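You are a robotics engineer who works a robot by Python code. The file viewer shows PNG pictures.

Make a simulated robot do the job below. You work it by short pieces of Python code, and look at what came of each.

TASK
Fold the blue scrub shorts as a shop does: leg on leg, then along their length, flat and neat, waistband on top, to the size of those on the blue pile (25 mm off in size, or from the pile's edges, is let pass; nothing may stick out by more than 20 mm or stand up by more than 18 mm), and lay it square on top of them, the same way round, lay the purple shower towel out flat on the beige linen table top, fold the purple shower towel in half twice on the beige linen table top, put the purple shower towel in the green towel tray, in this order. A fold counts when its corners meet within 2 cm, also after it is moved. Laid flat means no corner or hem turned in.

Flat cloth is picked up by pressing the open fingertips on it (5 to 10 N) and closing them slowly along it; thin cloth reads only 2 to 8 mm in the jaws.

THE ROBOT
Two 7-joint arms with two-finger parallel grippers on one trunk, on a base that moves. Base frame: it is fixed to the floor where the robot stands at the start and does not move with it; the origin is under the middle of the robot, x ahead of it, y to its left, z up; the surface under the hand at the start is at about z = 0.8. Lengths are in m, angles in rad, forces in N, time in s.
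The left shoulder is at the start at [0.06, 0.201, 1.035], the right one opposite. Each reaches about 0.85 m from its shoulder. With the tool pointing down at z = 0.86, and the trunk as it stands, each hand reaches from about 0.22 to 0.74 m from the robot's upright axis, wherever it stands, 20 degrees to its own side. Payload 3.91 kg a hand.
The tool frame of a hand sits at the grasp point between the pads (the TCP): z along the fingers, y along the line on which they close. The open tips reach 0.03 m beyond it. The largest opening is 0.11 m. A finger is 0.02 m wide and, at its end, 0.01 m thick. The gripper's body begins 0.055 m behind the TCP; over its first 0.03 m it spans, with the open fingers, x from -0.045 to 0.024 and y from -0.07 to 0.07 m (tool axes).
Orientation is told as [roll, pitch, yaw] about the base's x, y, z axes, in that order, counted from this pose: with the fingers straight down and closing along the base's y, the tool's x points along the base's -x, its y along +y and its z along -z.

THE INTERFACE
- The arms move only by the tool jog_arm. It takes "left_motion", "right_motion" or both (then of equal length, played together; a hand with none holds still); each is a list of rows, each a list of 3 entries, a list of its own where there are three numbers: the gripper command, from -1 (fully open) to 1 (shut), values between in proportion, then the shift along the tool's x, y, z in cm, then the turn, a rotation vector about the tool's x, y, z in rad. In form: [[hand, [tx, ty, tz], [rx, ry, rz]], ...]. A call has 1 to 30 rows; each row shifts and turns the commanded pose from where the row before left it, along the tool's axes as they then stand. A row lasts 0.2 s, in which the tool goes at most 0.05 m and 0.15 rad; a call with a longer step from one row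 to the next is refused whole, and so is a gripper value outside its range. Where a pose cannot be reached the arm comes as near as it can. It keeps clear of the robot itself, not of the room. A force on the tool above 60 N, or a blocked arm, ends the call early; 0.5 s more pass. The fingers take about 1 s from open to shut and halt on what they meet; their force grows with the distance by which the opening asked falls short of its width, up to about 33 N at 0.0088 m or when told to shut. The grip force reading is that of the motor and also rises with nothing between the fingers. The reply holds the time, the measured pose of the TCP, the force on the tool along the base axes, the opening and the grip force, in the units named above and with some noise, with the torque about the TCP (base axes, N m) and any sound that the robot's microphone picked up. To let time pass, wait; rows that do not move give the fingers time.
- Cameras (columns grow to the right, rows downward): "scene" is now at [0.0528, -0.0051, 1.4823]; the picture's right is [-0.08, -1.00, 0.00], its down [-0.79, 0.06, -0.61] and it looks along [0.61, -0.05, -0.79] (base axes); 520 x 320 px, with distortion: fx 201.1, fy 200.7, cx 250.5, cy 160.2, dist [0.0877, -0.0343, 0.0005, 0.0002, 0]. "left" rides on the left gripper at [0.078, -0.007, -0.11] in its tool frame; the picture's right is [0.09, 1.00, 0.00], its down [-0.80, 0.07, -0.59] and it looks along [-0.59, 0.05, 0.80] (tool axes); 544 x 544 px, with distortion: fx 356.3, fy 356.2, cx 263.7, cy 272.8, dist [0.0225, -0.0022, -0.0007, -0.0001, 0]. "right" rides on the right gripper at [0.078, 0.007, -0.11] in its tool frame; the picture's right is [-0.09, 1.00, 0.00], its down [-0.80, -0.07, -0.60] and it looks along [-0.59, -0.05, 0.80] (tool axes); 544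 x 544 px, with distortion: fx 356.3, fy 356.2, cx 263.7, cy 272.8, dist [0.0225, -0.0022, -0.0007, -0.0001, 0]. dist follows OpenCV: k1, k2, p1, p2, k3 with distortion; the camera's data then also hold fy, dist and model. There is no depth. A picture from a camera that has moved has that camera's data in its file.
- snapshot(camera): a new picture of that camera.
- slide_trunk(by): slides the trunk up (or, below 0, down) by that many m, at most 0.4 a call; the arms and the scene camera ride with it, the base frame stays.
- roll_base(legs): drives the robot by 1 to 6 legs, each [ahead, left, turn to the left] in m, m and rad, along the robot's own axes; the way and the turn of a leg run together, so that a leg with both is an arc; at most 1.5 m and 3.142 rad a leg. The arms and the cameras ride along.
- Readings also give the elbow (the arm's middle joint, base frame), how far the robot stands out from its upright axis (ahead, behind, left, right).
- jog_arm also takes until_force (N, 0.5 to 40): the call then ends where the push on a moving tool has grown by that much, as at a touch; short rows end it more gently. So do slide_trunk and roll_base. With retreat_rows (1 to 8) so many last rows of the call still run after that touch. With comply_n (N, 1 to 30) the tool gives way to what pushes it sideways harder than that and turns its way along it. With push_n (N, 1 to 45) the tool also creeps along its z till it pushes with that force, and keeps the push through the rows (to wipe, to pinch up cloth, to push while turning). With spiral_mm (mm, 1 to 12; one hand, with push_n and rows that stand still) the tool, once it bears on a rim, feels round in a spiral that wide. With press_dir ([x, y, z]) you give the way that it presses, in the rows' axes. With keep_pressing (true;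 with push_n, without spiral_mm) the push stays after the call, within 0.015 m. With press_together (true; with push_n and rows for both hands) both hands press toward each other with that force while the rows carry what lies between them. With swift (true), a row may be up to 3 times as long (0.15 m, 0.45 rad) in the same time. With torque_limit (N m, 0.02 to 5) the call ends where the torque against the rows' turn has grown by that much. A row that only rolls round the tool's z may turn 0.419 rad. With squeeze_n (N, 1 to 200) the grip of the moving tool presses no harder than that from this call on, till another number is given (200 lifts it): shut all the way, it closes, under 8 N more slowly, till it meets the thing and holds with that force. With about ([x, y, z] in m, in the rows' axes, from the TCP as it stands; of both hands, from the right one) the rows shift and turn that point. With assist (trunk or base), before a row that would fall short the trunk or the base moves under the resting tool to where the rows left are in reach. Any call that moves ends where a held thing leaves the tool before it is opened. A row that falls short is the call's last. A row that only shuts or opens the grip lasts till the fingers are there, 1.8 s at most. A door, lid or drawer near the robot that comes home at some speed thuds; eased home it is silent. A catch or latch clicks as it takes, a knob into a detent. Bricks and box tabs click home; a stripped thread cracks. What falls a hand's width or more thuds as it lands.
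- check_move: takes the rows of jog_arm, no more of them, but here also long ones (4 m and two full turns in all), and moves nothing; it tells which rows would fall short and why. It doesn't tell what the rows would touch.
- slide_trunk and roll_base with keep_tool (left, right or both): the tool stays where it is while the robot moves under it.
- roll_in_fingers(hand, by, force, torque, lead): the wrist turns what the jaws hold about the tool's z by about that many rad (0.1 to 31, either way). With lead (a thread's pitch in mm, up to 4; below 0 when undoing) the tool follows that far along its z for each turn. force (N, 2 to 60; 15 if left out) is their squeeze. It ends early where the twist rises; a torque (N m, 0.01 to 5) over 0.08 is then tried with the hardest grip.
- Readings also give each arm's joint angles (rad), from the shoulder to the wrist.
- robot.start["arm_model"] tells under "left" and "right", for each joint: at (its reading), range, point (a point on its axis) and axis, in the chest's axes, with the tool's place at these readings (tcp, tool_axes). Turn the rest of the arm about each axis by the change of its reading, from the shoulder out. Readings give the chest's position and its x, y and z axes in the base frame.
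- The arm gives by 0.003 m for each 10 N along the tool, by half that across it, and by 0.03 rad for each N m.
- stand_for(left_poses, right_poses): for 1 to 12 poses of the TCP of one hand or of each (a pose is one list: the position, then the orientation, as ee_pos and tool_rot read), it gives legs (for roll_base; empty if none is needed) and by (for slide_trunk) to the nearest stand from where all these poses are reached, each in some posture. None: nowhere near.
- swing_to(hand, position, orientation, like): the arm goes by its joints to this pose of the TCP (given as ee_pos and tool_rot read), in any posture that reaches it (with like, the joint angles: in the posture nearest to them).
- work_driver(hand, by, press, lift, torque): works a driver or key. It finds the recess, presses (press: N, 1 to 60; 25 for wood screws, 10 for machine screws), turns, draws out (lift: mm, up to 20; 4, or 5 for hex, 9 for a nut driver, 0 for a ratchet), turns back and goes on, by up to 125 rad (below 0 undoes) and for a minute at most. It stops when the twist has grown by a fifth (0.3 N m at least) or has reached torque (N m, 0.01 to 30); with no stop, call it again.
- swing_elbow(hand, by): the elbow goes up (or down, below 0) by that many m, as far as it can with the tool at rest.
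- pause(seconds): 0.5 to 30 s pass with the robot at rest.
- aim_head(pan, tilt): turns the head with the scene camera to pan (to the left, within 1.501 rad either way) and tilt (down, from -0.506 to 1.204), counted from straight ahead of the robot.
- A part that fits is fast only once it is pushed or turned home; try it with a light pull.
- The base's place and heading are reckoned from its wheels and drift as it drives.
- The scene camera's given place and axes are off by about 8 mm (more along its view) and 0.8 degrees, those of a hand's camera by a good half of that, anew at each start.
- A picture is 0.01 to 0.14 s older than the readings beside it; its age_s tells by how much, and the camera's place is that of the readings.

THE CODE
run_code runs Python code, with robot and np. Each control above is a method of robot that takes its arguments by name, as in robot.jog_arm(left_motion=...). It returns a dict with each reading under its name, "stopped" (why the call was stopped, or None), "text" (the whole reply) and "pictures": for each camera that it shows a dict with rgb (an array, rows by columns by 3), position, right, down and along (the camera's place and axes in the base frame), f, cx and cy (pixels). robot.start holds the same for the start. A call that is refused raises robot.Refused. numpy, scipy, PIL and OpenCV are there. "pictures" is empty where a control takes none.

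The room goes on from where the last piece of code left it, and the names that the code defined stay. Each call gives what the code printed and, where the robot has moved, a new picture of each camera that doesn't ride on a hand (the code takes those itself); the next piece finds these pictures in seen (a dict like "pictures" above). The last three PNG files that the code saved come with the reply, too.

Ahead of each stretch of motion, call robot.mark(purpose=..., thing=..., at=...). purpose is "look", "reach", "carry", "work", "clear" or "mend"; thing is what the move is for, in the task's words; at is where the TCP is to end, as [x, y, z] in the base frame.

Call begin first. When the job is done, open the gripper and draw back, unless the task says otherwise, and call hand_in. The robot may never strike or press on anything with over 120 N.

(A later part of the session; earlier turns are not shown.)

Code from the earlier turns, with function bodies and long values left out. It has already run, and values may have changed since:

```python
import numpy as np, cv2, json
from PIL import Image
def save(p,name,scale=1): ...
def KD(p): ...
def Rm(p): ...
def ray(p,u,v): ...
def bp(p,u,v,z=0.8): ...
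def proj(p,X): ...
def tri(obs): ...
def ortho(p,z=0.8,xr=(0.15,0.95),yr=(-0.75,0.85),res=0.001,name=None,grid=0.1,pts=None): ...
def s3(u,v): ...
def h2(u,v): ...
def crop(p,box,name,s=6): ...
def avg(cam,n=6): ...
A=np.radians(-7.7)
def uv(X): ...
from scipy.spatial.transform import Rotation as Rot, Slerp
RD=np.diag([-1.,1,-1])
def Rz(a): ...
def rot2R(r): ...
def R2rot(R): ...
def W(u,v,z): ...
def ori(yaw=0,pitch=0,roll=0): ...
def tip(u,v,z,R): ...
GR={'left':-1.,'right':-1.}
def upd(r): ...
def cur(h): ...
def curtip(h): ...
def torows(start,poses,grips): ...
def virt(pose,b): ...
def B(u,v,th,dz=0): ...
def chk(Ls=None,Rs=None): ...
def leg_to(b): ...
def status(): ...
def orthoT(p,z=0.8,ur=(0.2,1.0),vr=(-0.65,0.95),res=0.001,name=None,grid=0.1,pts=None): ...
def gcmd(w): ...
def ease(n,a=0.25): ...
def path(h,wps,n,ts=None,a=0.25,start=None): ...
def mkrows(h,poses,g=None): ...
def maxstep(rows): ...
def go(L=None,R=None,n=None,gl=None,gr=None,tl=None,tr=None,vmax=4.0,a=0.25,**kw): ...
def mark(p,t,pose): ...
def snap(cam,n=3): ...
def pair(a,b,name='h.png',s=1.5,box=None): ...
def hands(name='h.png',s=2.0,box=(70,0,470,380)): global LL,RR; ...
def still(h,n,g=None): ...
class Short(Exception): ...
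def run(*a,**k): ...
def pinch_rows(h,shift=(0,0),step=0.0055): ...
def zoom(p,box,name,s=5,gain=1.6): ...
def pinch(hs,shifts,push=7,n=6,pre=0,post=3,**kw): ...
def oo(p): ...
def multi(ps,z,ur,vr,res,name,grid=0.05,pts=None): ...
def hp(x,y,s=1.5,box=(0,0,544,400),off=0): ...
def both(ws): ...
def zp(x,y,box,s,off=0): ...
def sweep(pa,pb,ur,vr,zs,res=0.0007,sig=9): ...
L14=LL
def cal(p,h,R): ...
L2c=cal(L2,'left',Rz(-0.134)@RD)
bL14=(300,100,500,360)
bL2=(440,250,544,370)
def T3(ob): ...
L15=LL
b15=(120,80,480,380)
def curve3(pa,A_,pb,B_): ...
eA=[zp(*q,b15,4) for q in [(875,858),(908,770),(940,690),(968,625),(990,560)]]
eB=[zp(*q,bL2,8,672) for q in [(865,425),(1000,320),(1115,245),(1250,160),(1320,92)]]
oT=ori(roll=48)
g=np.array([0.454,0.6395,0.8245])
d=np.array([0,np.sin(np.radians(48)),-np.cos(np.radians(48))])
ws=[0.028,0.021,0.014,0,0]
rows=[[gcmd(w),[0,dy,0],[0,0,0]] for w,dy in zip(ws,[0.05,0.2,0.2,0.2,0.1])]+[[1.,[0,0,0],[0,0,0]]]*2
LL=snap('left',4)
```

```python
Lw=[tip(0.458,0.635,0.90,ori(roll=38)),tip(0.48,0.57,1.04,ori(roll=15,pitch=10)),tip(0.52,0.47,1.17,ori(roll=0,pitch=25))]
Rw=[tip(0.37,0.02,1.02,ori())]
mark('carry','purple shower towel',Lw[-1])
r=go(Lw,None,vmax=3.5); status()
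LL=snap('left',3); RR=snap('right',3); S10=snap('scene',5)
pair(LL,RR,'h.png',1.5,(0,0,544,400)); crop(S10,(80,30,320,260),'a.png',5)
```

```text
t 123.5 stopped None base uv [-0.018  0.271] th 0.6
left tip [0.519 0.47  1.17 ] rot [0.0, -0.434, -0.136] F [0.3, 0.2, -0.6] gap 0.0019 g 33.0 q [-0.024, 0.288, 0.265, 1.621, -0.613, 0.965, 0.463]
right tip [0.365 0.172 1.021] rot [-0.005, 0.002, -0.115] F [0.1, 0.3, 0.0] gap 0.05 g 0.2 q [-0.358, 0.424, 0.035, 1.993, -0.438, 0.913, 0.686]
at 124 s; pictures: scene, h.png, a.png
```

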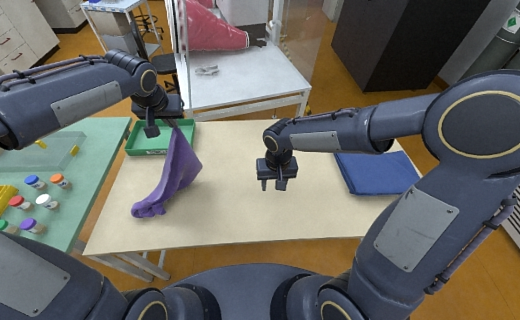

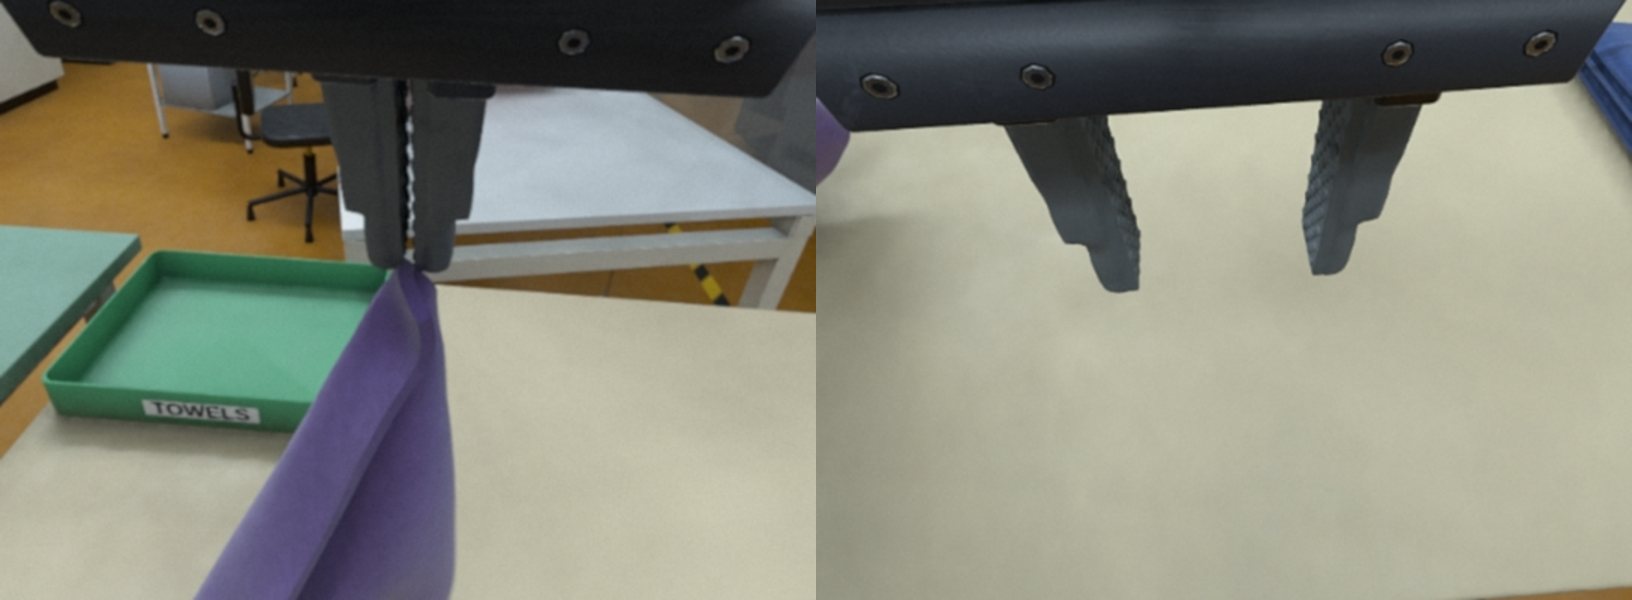

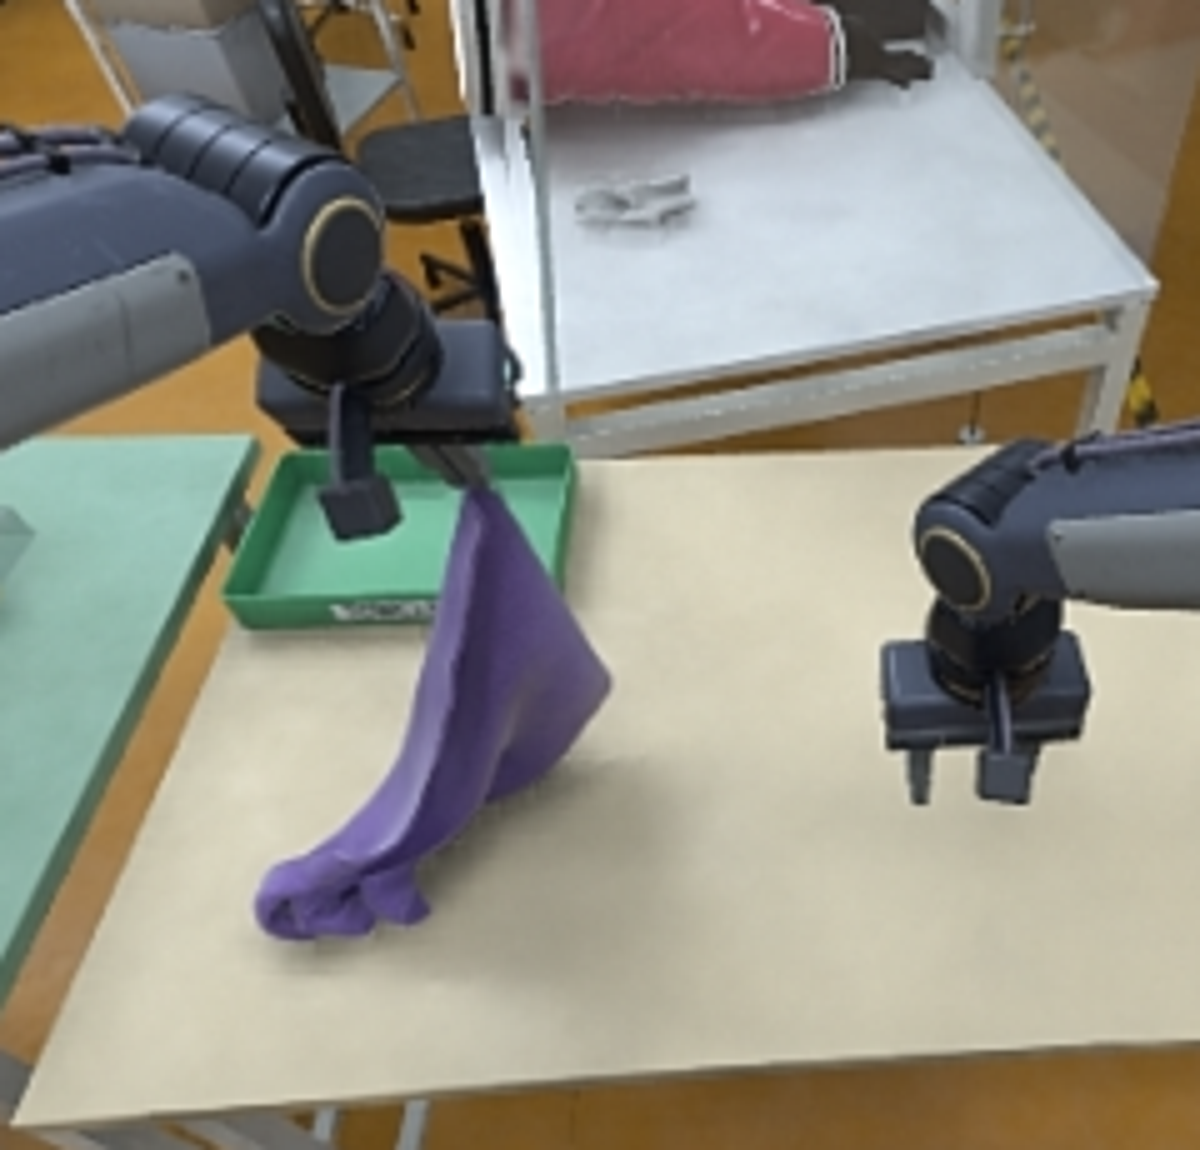

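```python
S10=snap('scene',12); LL=snap('left',6)
im=Image.fromarray(np.clip(S10['rgb']*1.35,0,255).astype(np.uint8)).crop((125,115,215,225)); im.resize((990,1210),Image.BICUBIC).save('a.png')
zoom(LL,(200,130,340,280),'b.png',7,1.8)
```

```text
at 127 s; pictures: a.png, b.png
```

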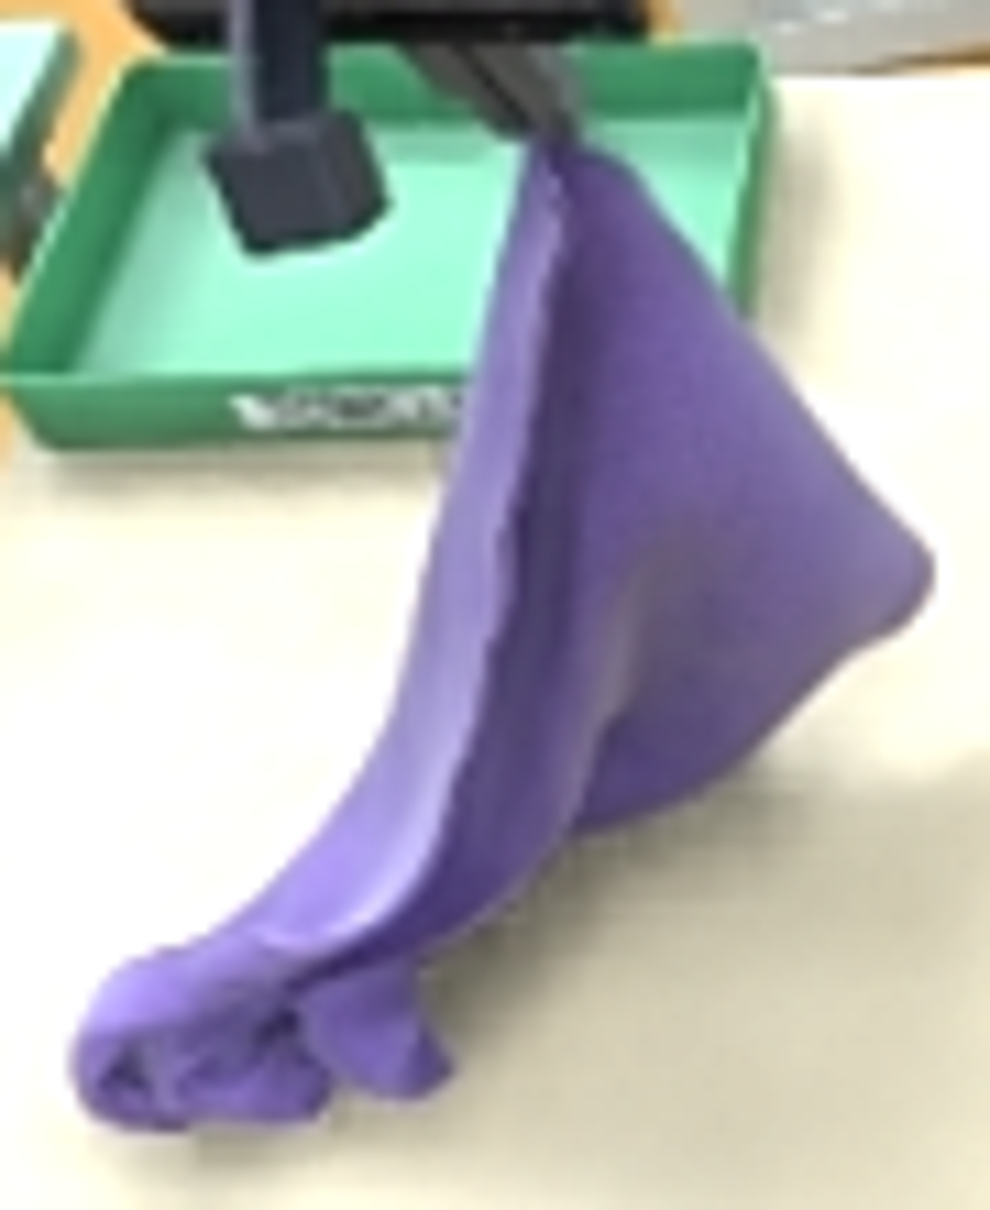

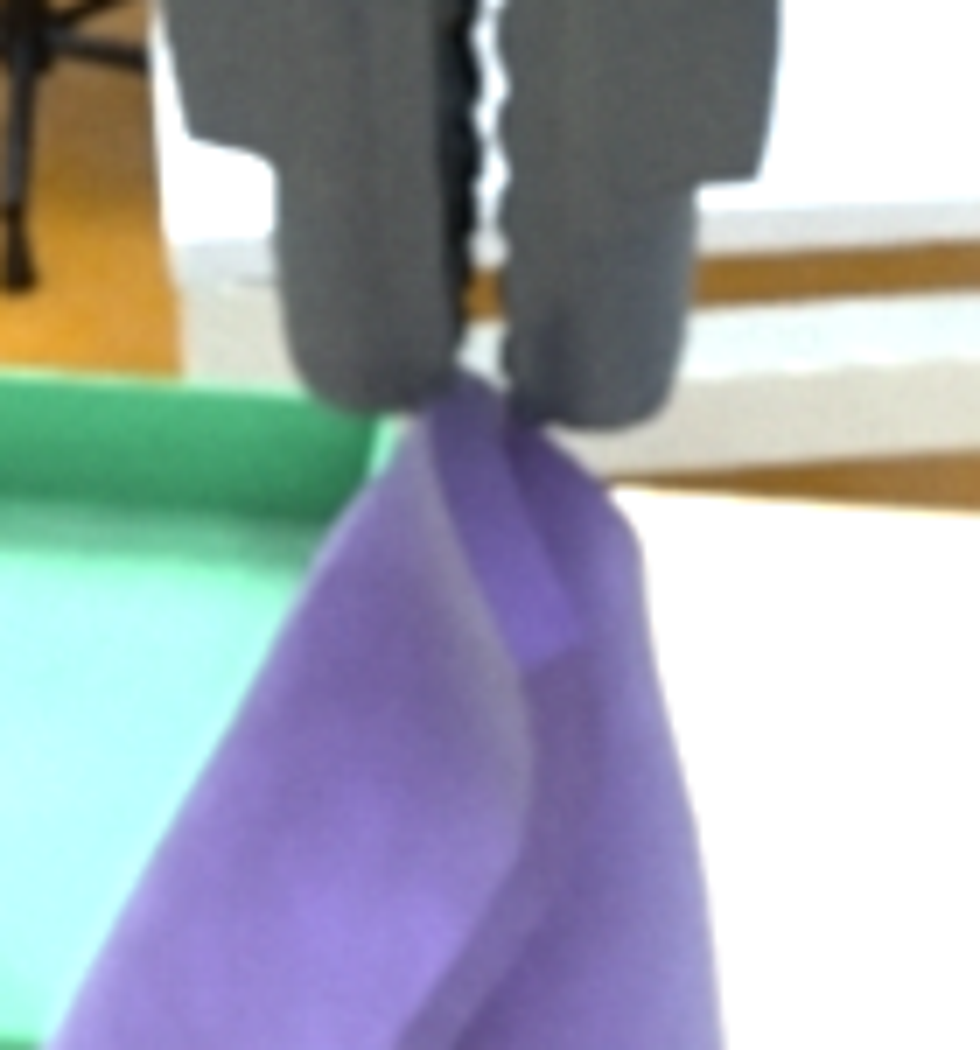

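```python
Rw=[tip(0.41,0.33,0.98,ori(yaw=75,roll=28))]
mark('reach','purple shower towel',tip(0.43,0.58,0.83,ori(yaw=75)))
r=go(None,Rw,gr=gcmd(0.08)); status()
RR=snap('right',5); R16=RR; LL=snap('left',3)
zoom(RR,(0,0,544,400),'a.png',2.8,1.5); zoom(LL,(200,130,340,280),'b.png',4,1.8)
```

```text
t 130.3 stopped None base uv [-0.018  0.271] th 0.6
left tip [0.519 0.471 1.169] rot [0.0, -0.434, -0.136] F [0.2, 0.2, -0.5] gap 0.0019 g 33.1 q [-0.024, 0.286, 0.265, 1.625, -0.614, 0.963, 0.463]
right tip [0.411 0.33  0.98 ] rot [0.134, -0.469, 1.141] F [-0.1, 0.2, 0.3] gap 0.08 g 0.1 q [0.012, 0.796, 0.541, 1.838, -0.476, 0.576, -0.525]
at 130 s; pictures: scene, a.png, b.png
```

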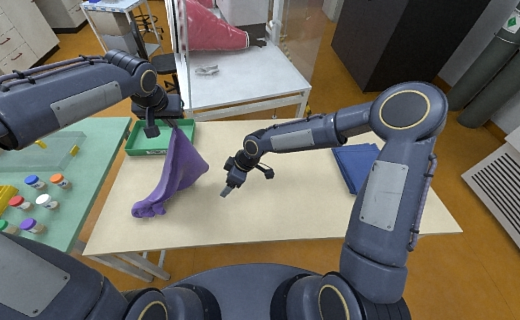

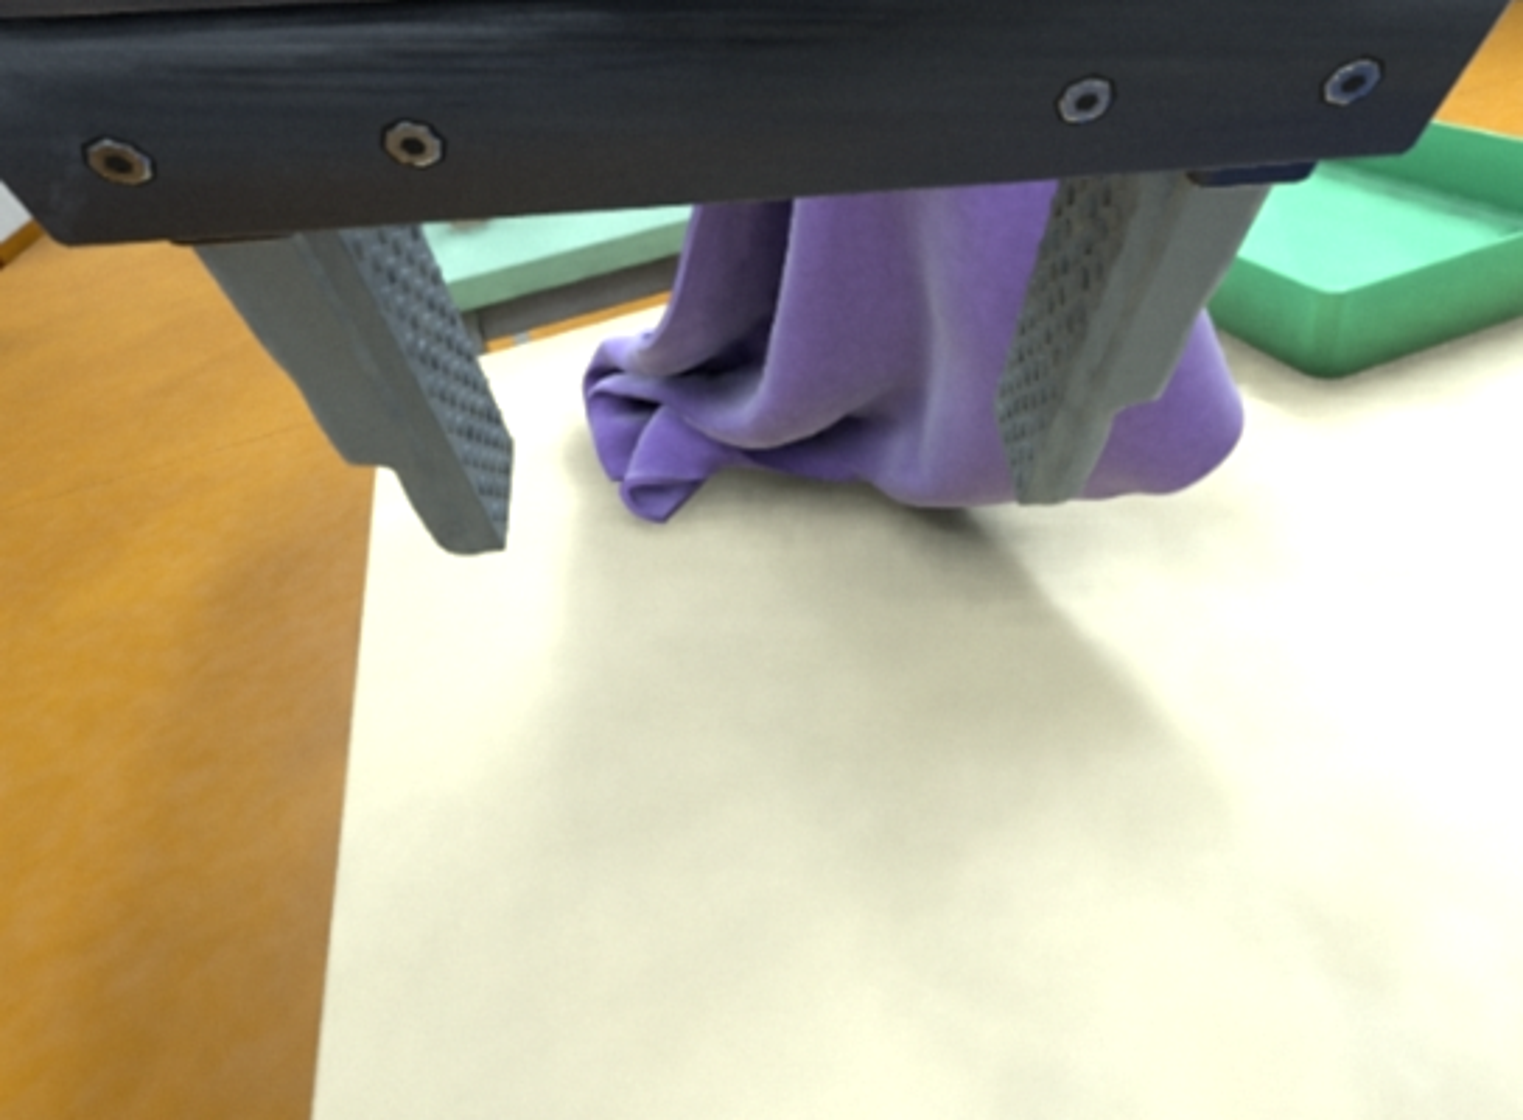

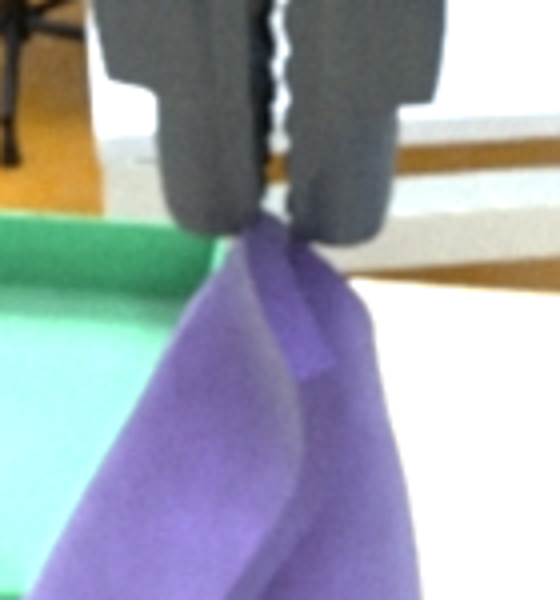

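```python
S11=snap('scene',8)
bx=(0,0,544,400)
print(uv(bp(R16,*zp(665,520,bx,2.8),0.803)),uv(bp(R16,*zp(640,517,bx,2.8),0.803)))
zoom(R16,(260,190,360,300),'a.png',10,1.7)
im=Image.fromarray(np.clip(S11['rgb']*1.35,0,255).astype(np.uint8)).crop((120,115,220,225)); im.resize((1000,1100),Image.BICUBIC).save('b.png')
multi([S11,R16],0.808,(0.33,0.6),(0.48,0.75),0.0004,'c.png',0.05)
```

```text
[0.41  0.584 0.803] [0.4   0.592 0.803]
at 131 s; pictures: b.png, t.png, c.png
```

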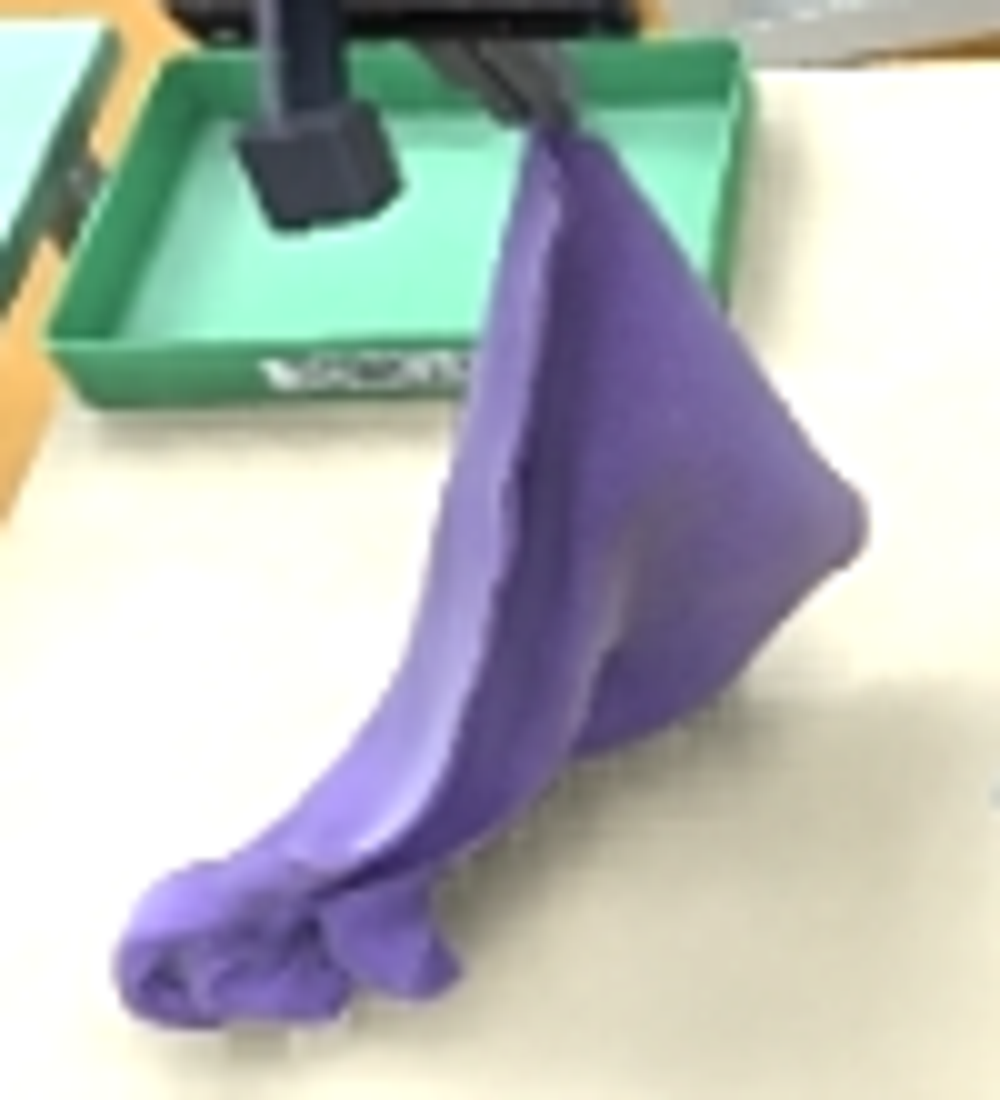

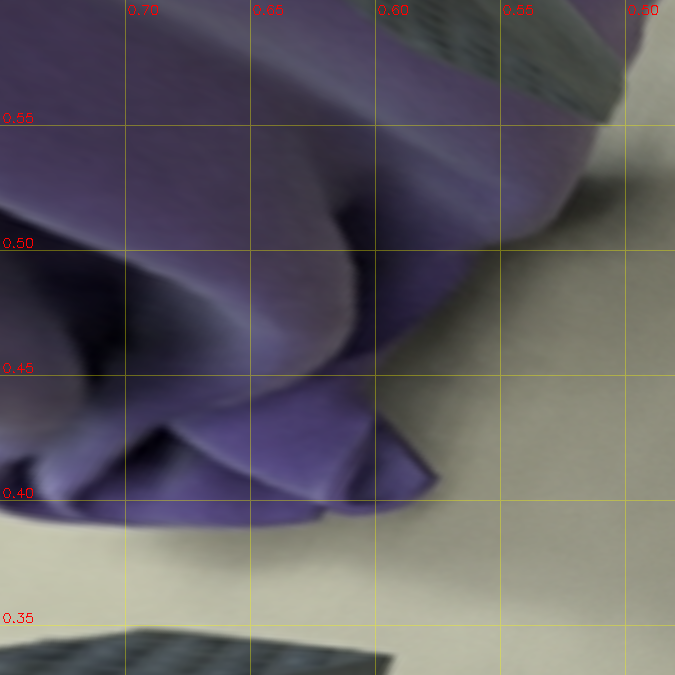

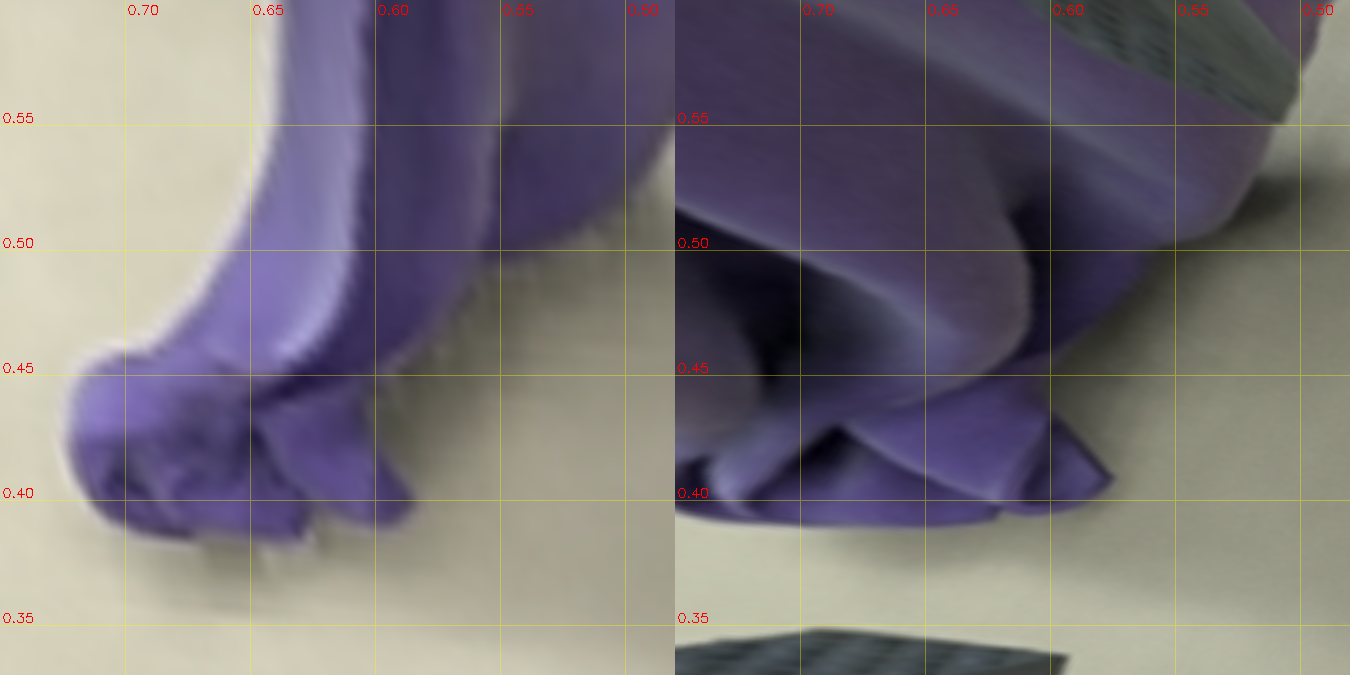

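```python
Lw=[tip(0.50,0.47,1.32,ori(pitch=28)),tip(0.47,0.45,1.46,ori(pitch=36))]
Rw=[tip(0.42,0.20,1.03,ori(yaw=75,roll=40))]
mark('carry','purple shower towel',Lw[-1])
r=go(Lw,Rw,n=16); status()
LL=snap('left',3); RR=snap('right',3); S10=snap('scene',5)
pair(LL,RR,'h.png',1.5,(0,0,544,400)); crop(S10,(60,0,320,260),'a.png',5)
```

```text
t 135.6 stopped None base uv [-0.018  0.271] th 0.6
left tip [0.469 0.45  1.459] rot [0.005, -0.63, -0.131] F [0.5, 0.4, -0.2] gap 0.0019 g 32.8 q [-0.344, 0.22, 0.386, 0.913, -0.721, 1.648, 0.389]
right tip [0.42  0.199 1.029] rot [0.211, -0.672, 1.098] F [0.1, 0.4, 0.0] gap 0.08 g 0.0 q [0.679, 0.667, 0.897, 1.899, -0.232, 0.752, -1.044]
at 136 s; pictures: scene, h.png, a.png
```

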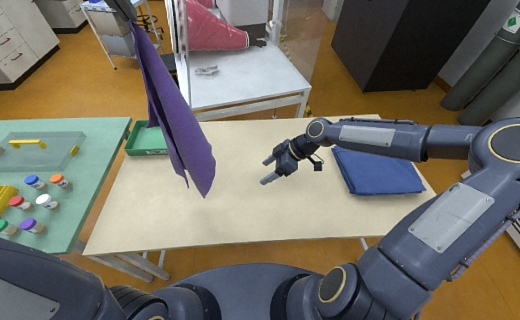

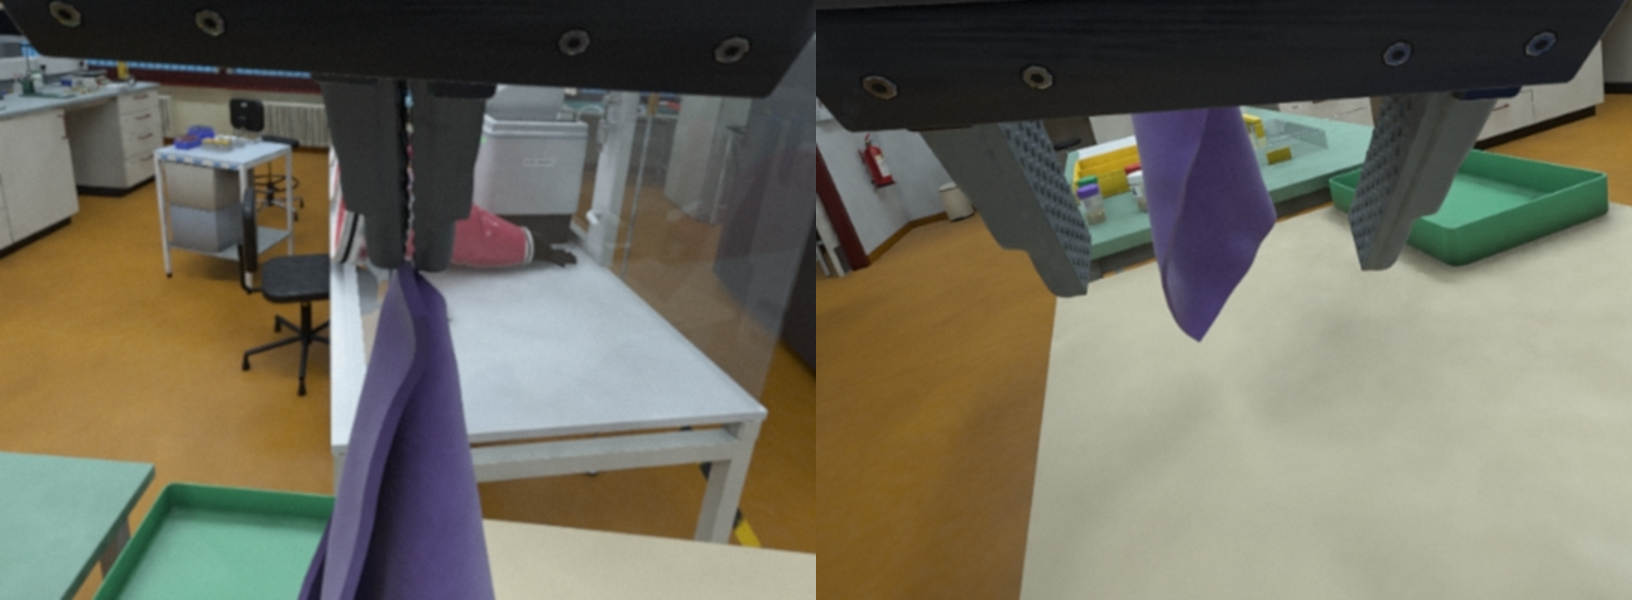

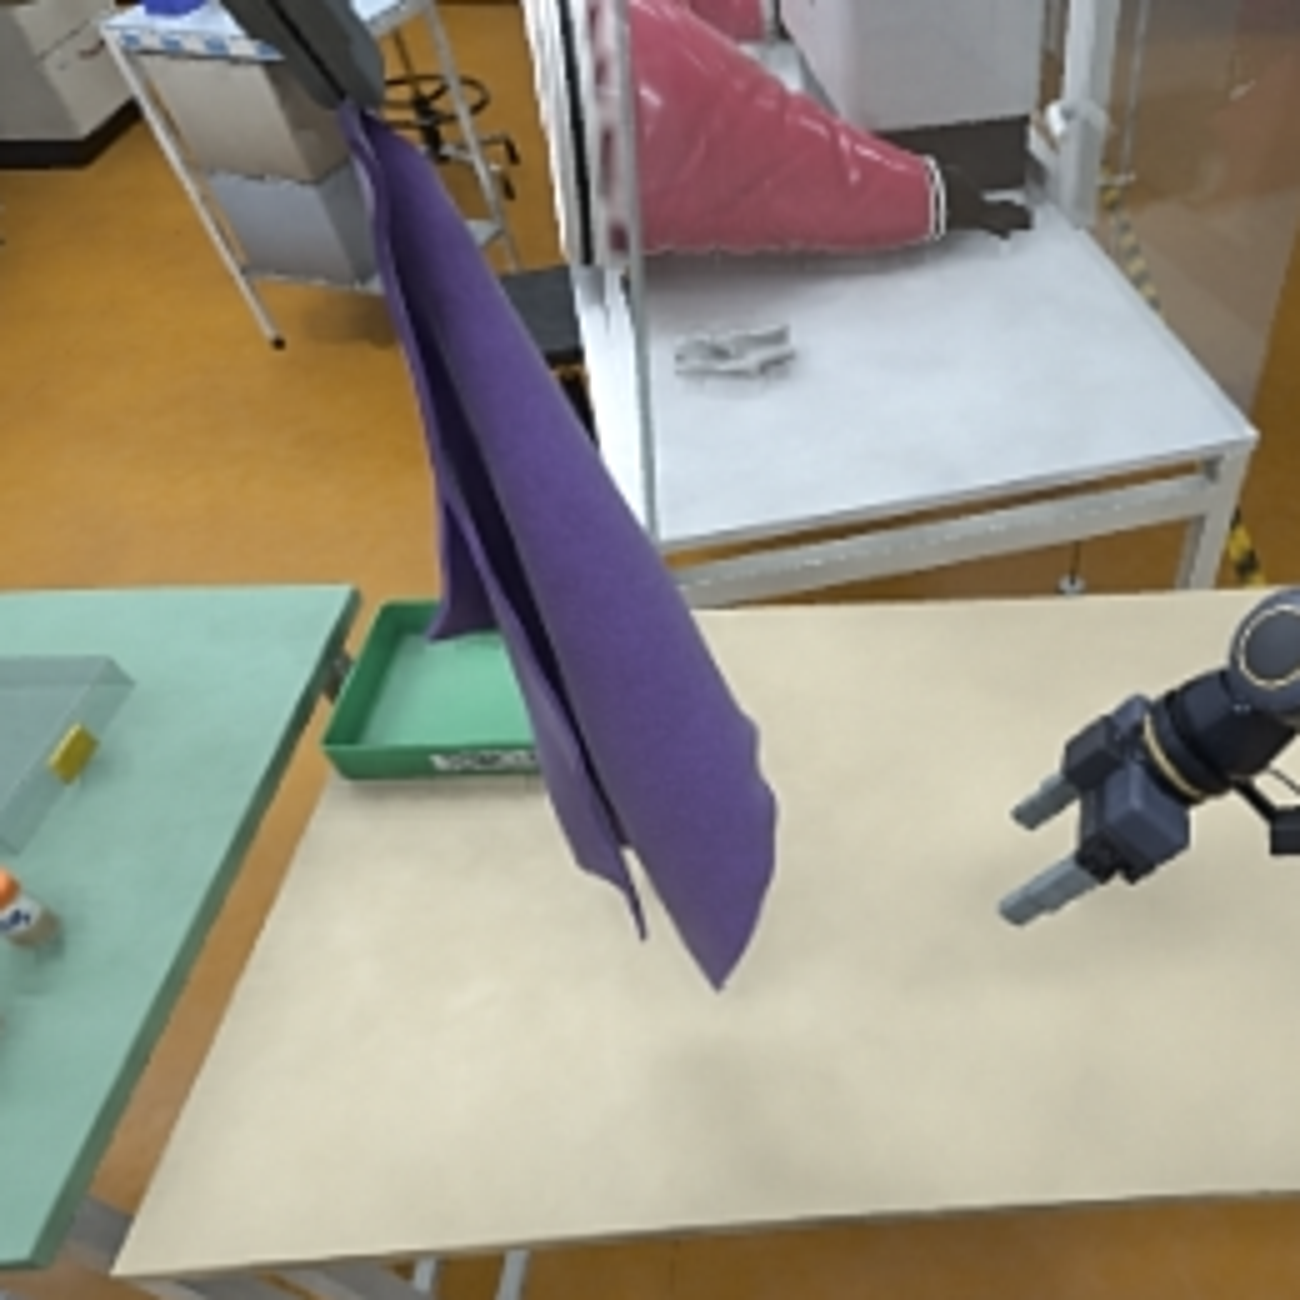

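```python
S12=snap('scene',8); R17=snap('right',5)
def sp(x,y,box=(60,0),s=5): return (box[0]+(x+.5)/s-.5, box[1]+(y+.5)/s-.5)
print('D',T3([(S10,*sp(718,990)),(RR,*hp(1200,342,off=816))]))
for nm,q in [('A',(430,638)),('B',(643,938)),('Bk',(582,868)),('pin',(348,100))]:
    print(nm,[tuple(uv(bp(S10,*sp(*q),z))) for z in ([0.9,0.95,1.0] if nm[0]=='B' else [1.1,1.15,1.2] if nm=='A' else [1.459])])
im=Image.fromarray(np.clip(S12['rgb']*1.35,0,255).astype(np.uint8)).crop((130,90,230,210)); im.resize((1000,1200),Image.BICUBIC).save('b.png')
zoom(R17,(200,130,360,340),'a.png',5,1.7)
```

```text
D (array([0.421, 0.427, 0.873]), [array([-0.3, -1.1]), array([ 2.5, -3.1])])
A [(np.float64(0.582), np.float64(0.59), np.float64(1.1)), (np.float64(0.526), np.float64(0.557), np.float64(1.15)), (np.float64(0.471), np.float64(0.524), np.float64(1.2))]
B [(np.float64(0.452), np.float64(0.481), np.float64(0.9)), (np.float64(0.421), np.float64(0.465), np.float64(0.95)), (np.float64(0.391), np.float64(0.45), np.float64(1.0))]
Bk [(np.float64(0.522), np.float64(0.537), np.float64(0.9)), (np.float64(0.486), np.float64(0.518), np.float64(0.95)), (np.float64(0.451), np.float64(0.498), np.float64(1.0))]
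pin [(np.float64(0.44), np.float64(0.436), np.float64(1.459))]
at 139 s; pictures: b.png, a.png
```

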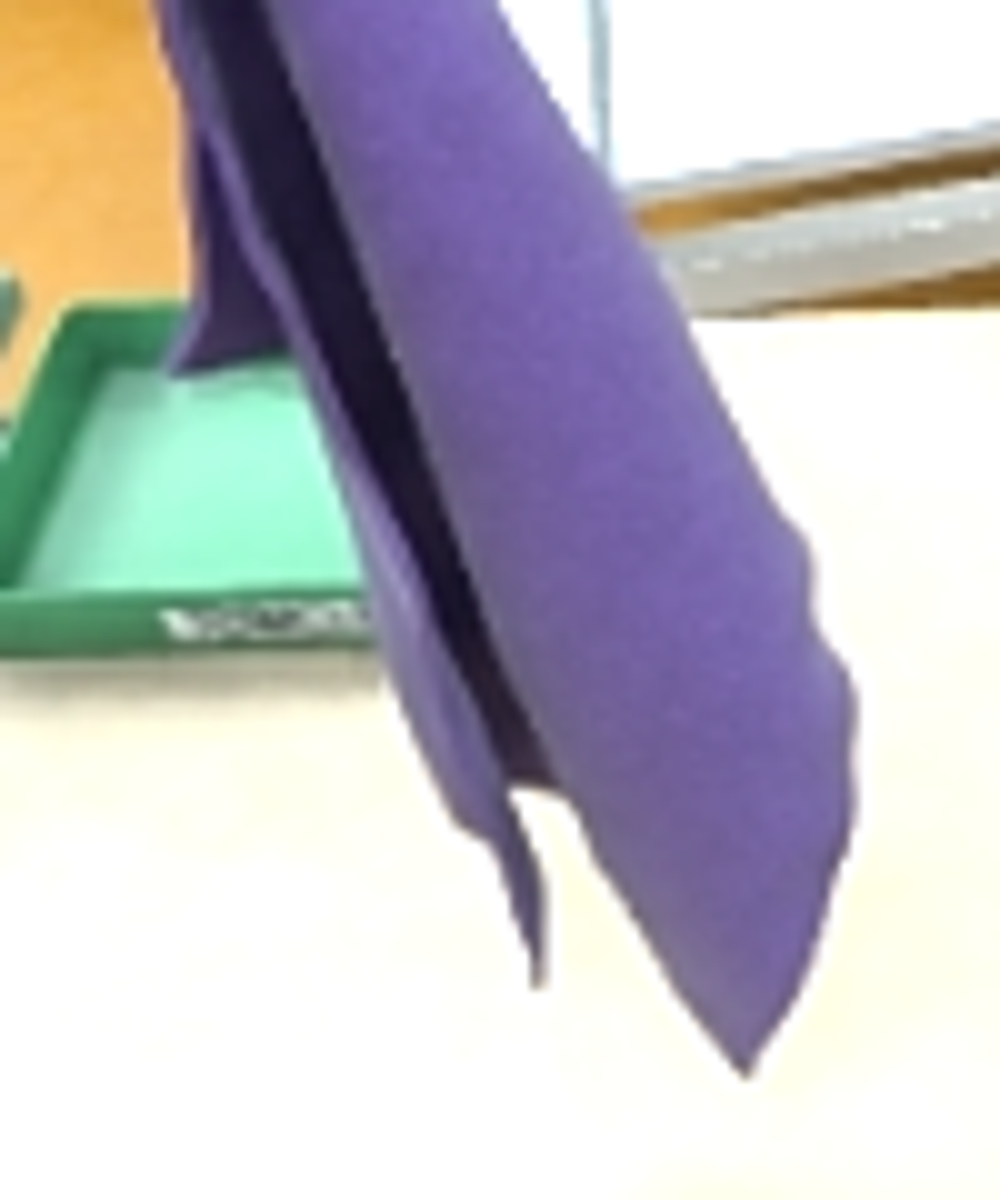

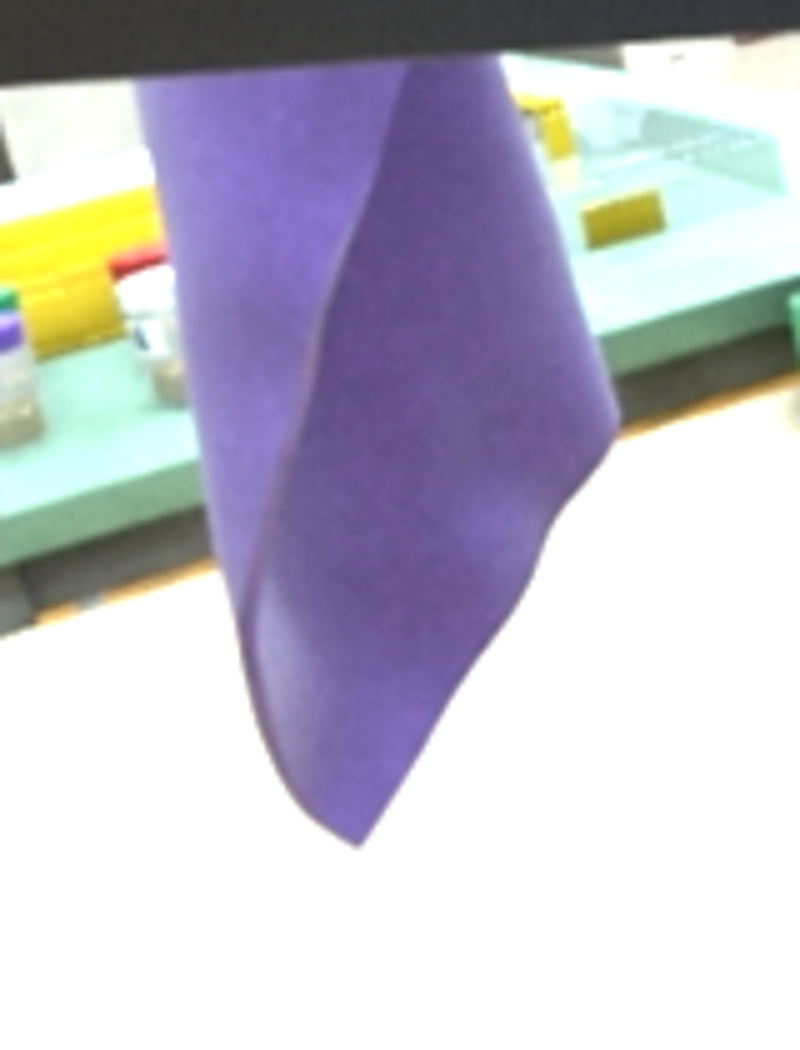

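```python
def ori2(az,pitch,spin=0): return Rz(A+np.radians(az))@Rot.from_euler('y',-np.radians(pitch)).as_matrix()@Rz(np.radians(spin))@RD
Lw=[tip(0.49,0.43,1.46,ori2(42,32))]
Rw=[tip(0.43,0.30,0.975,ori2(70,68))]
mark('reach','purple shower towel',tip(0.46,0.42,0.955,ori2(70,68)))
r=go(Lw,Rw,n=12,gr=gcmd(0.05),a=0.35); status()
r=upd(robot.pause(seconds=1.0))
R18=snap('right',3); S13=snap('scene',3)
zoom(R18,(60,0,484,400),'a.png',3,1.6)
im=Image.fromarray(np.clip(S13['rgb']*1.35,0,255).astype(np.uint8)).crop((130,70,280,220)); im.resize((1200,1200),Image.BICUBIC).save('b.png')
```

```text
t 142.6 stopped None base uv [-0.018  0.271] th 0.6
left tip [0.49  0.429 1.461] rot [-0.002, -0.559, 0.595] F [0.3, -0.3, -0.5] gap 0.0019 g 32.7 q [-0.749, 0.646, -0.183, 0.346, -0.817, 2.018, 0.817]
right tip [0.43  0.3   0.976] rot [0.002, -1.185, 1.084] F [0.2, 0.6, 0.5] gap 0.05 g 0.0 q [0.791, 1.185, 0.935, 2.119, -0.358, -0.047, -1.29]
at 144 s; pictures: scene, a.png, b.png
```

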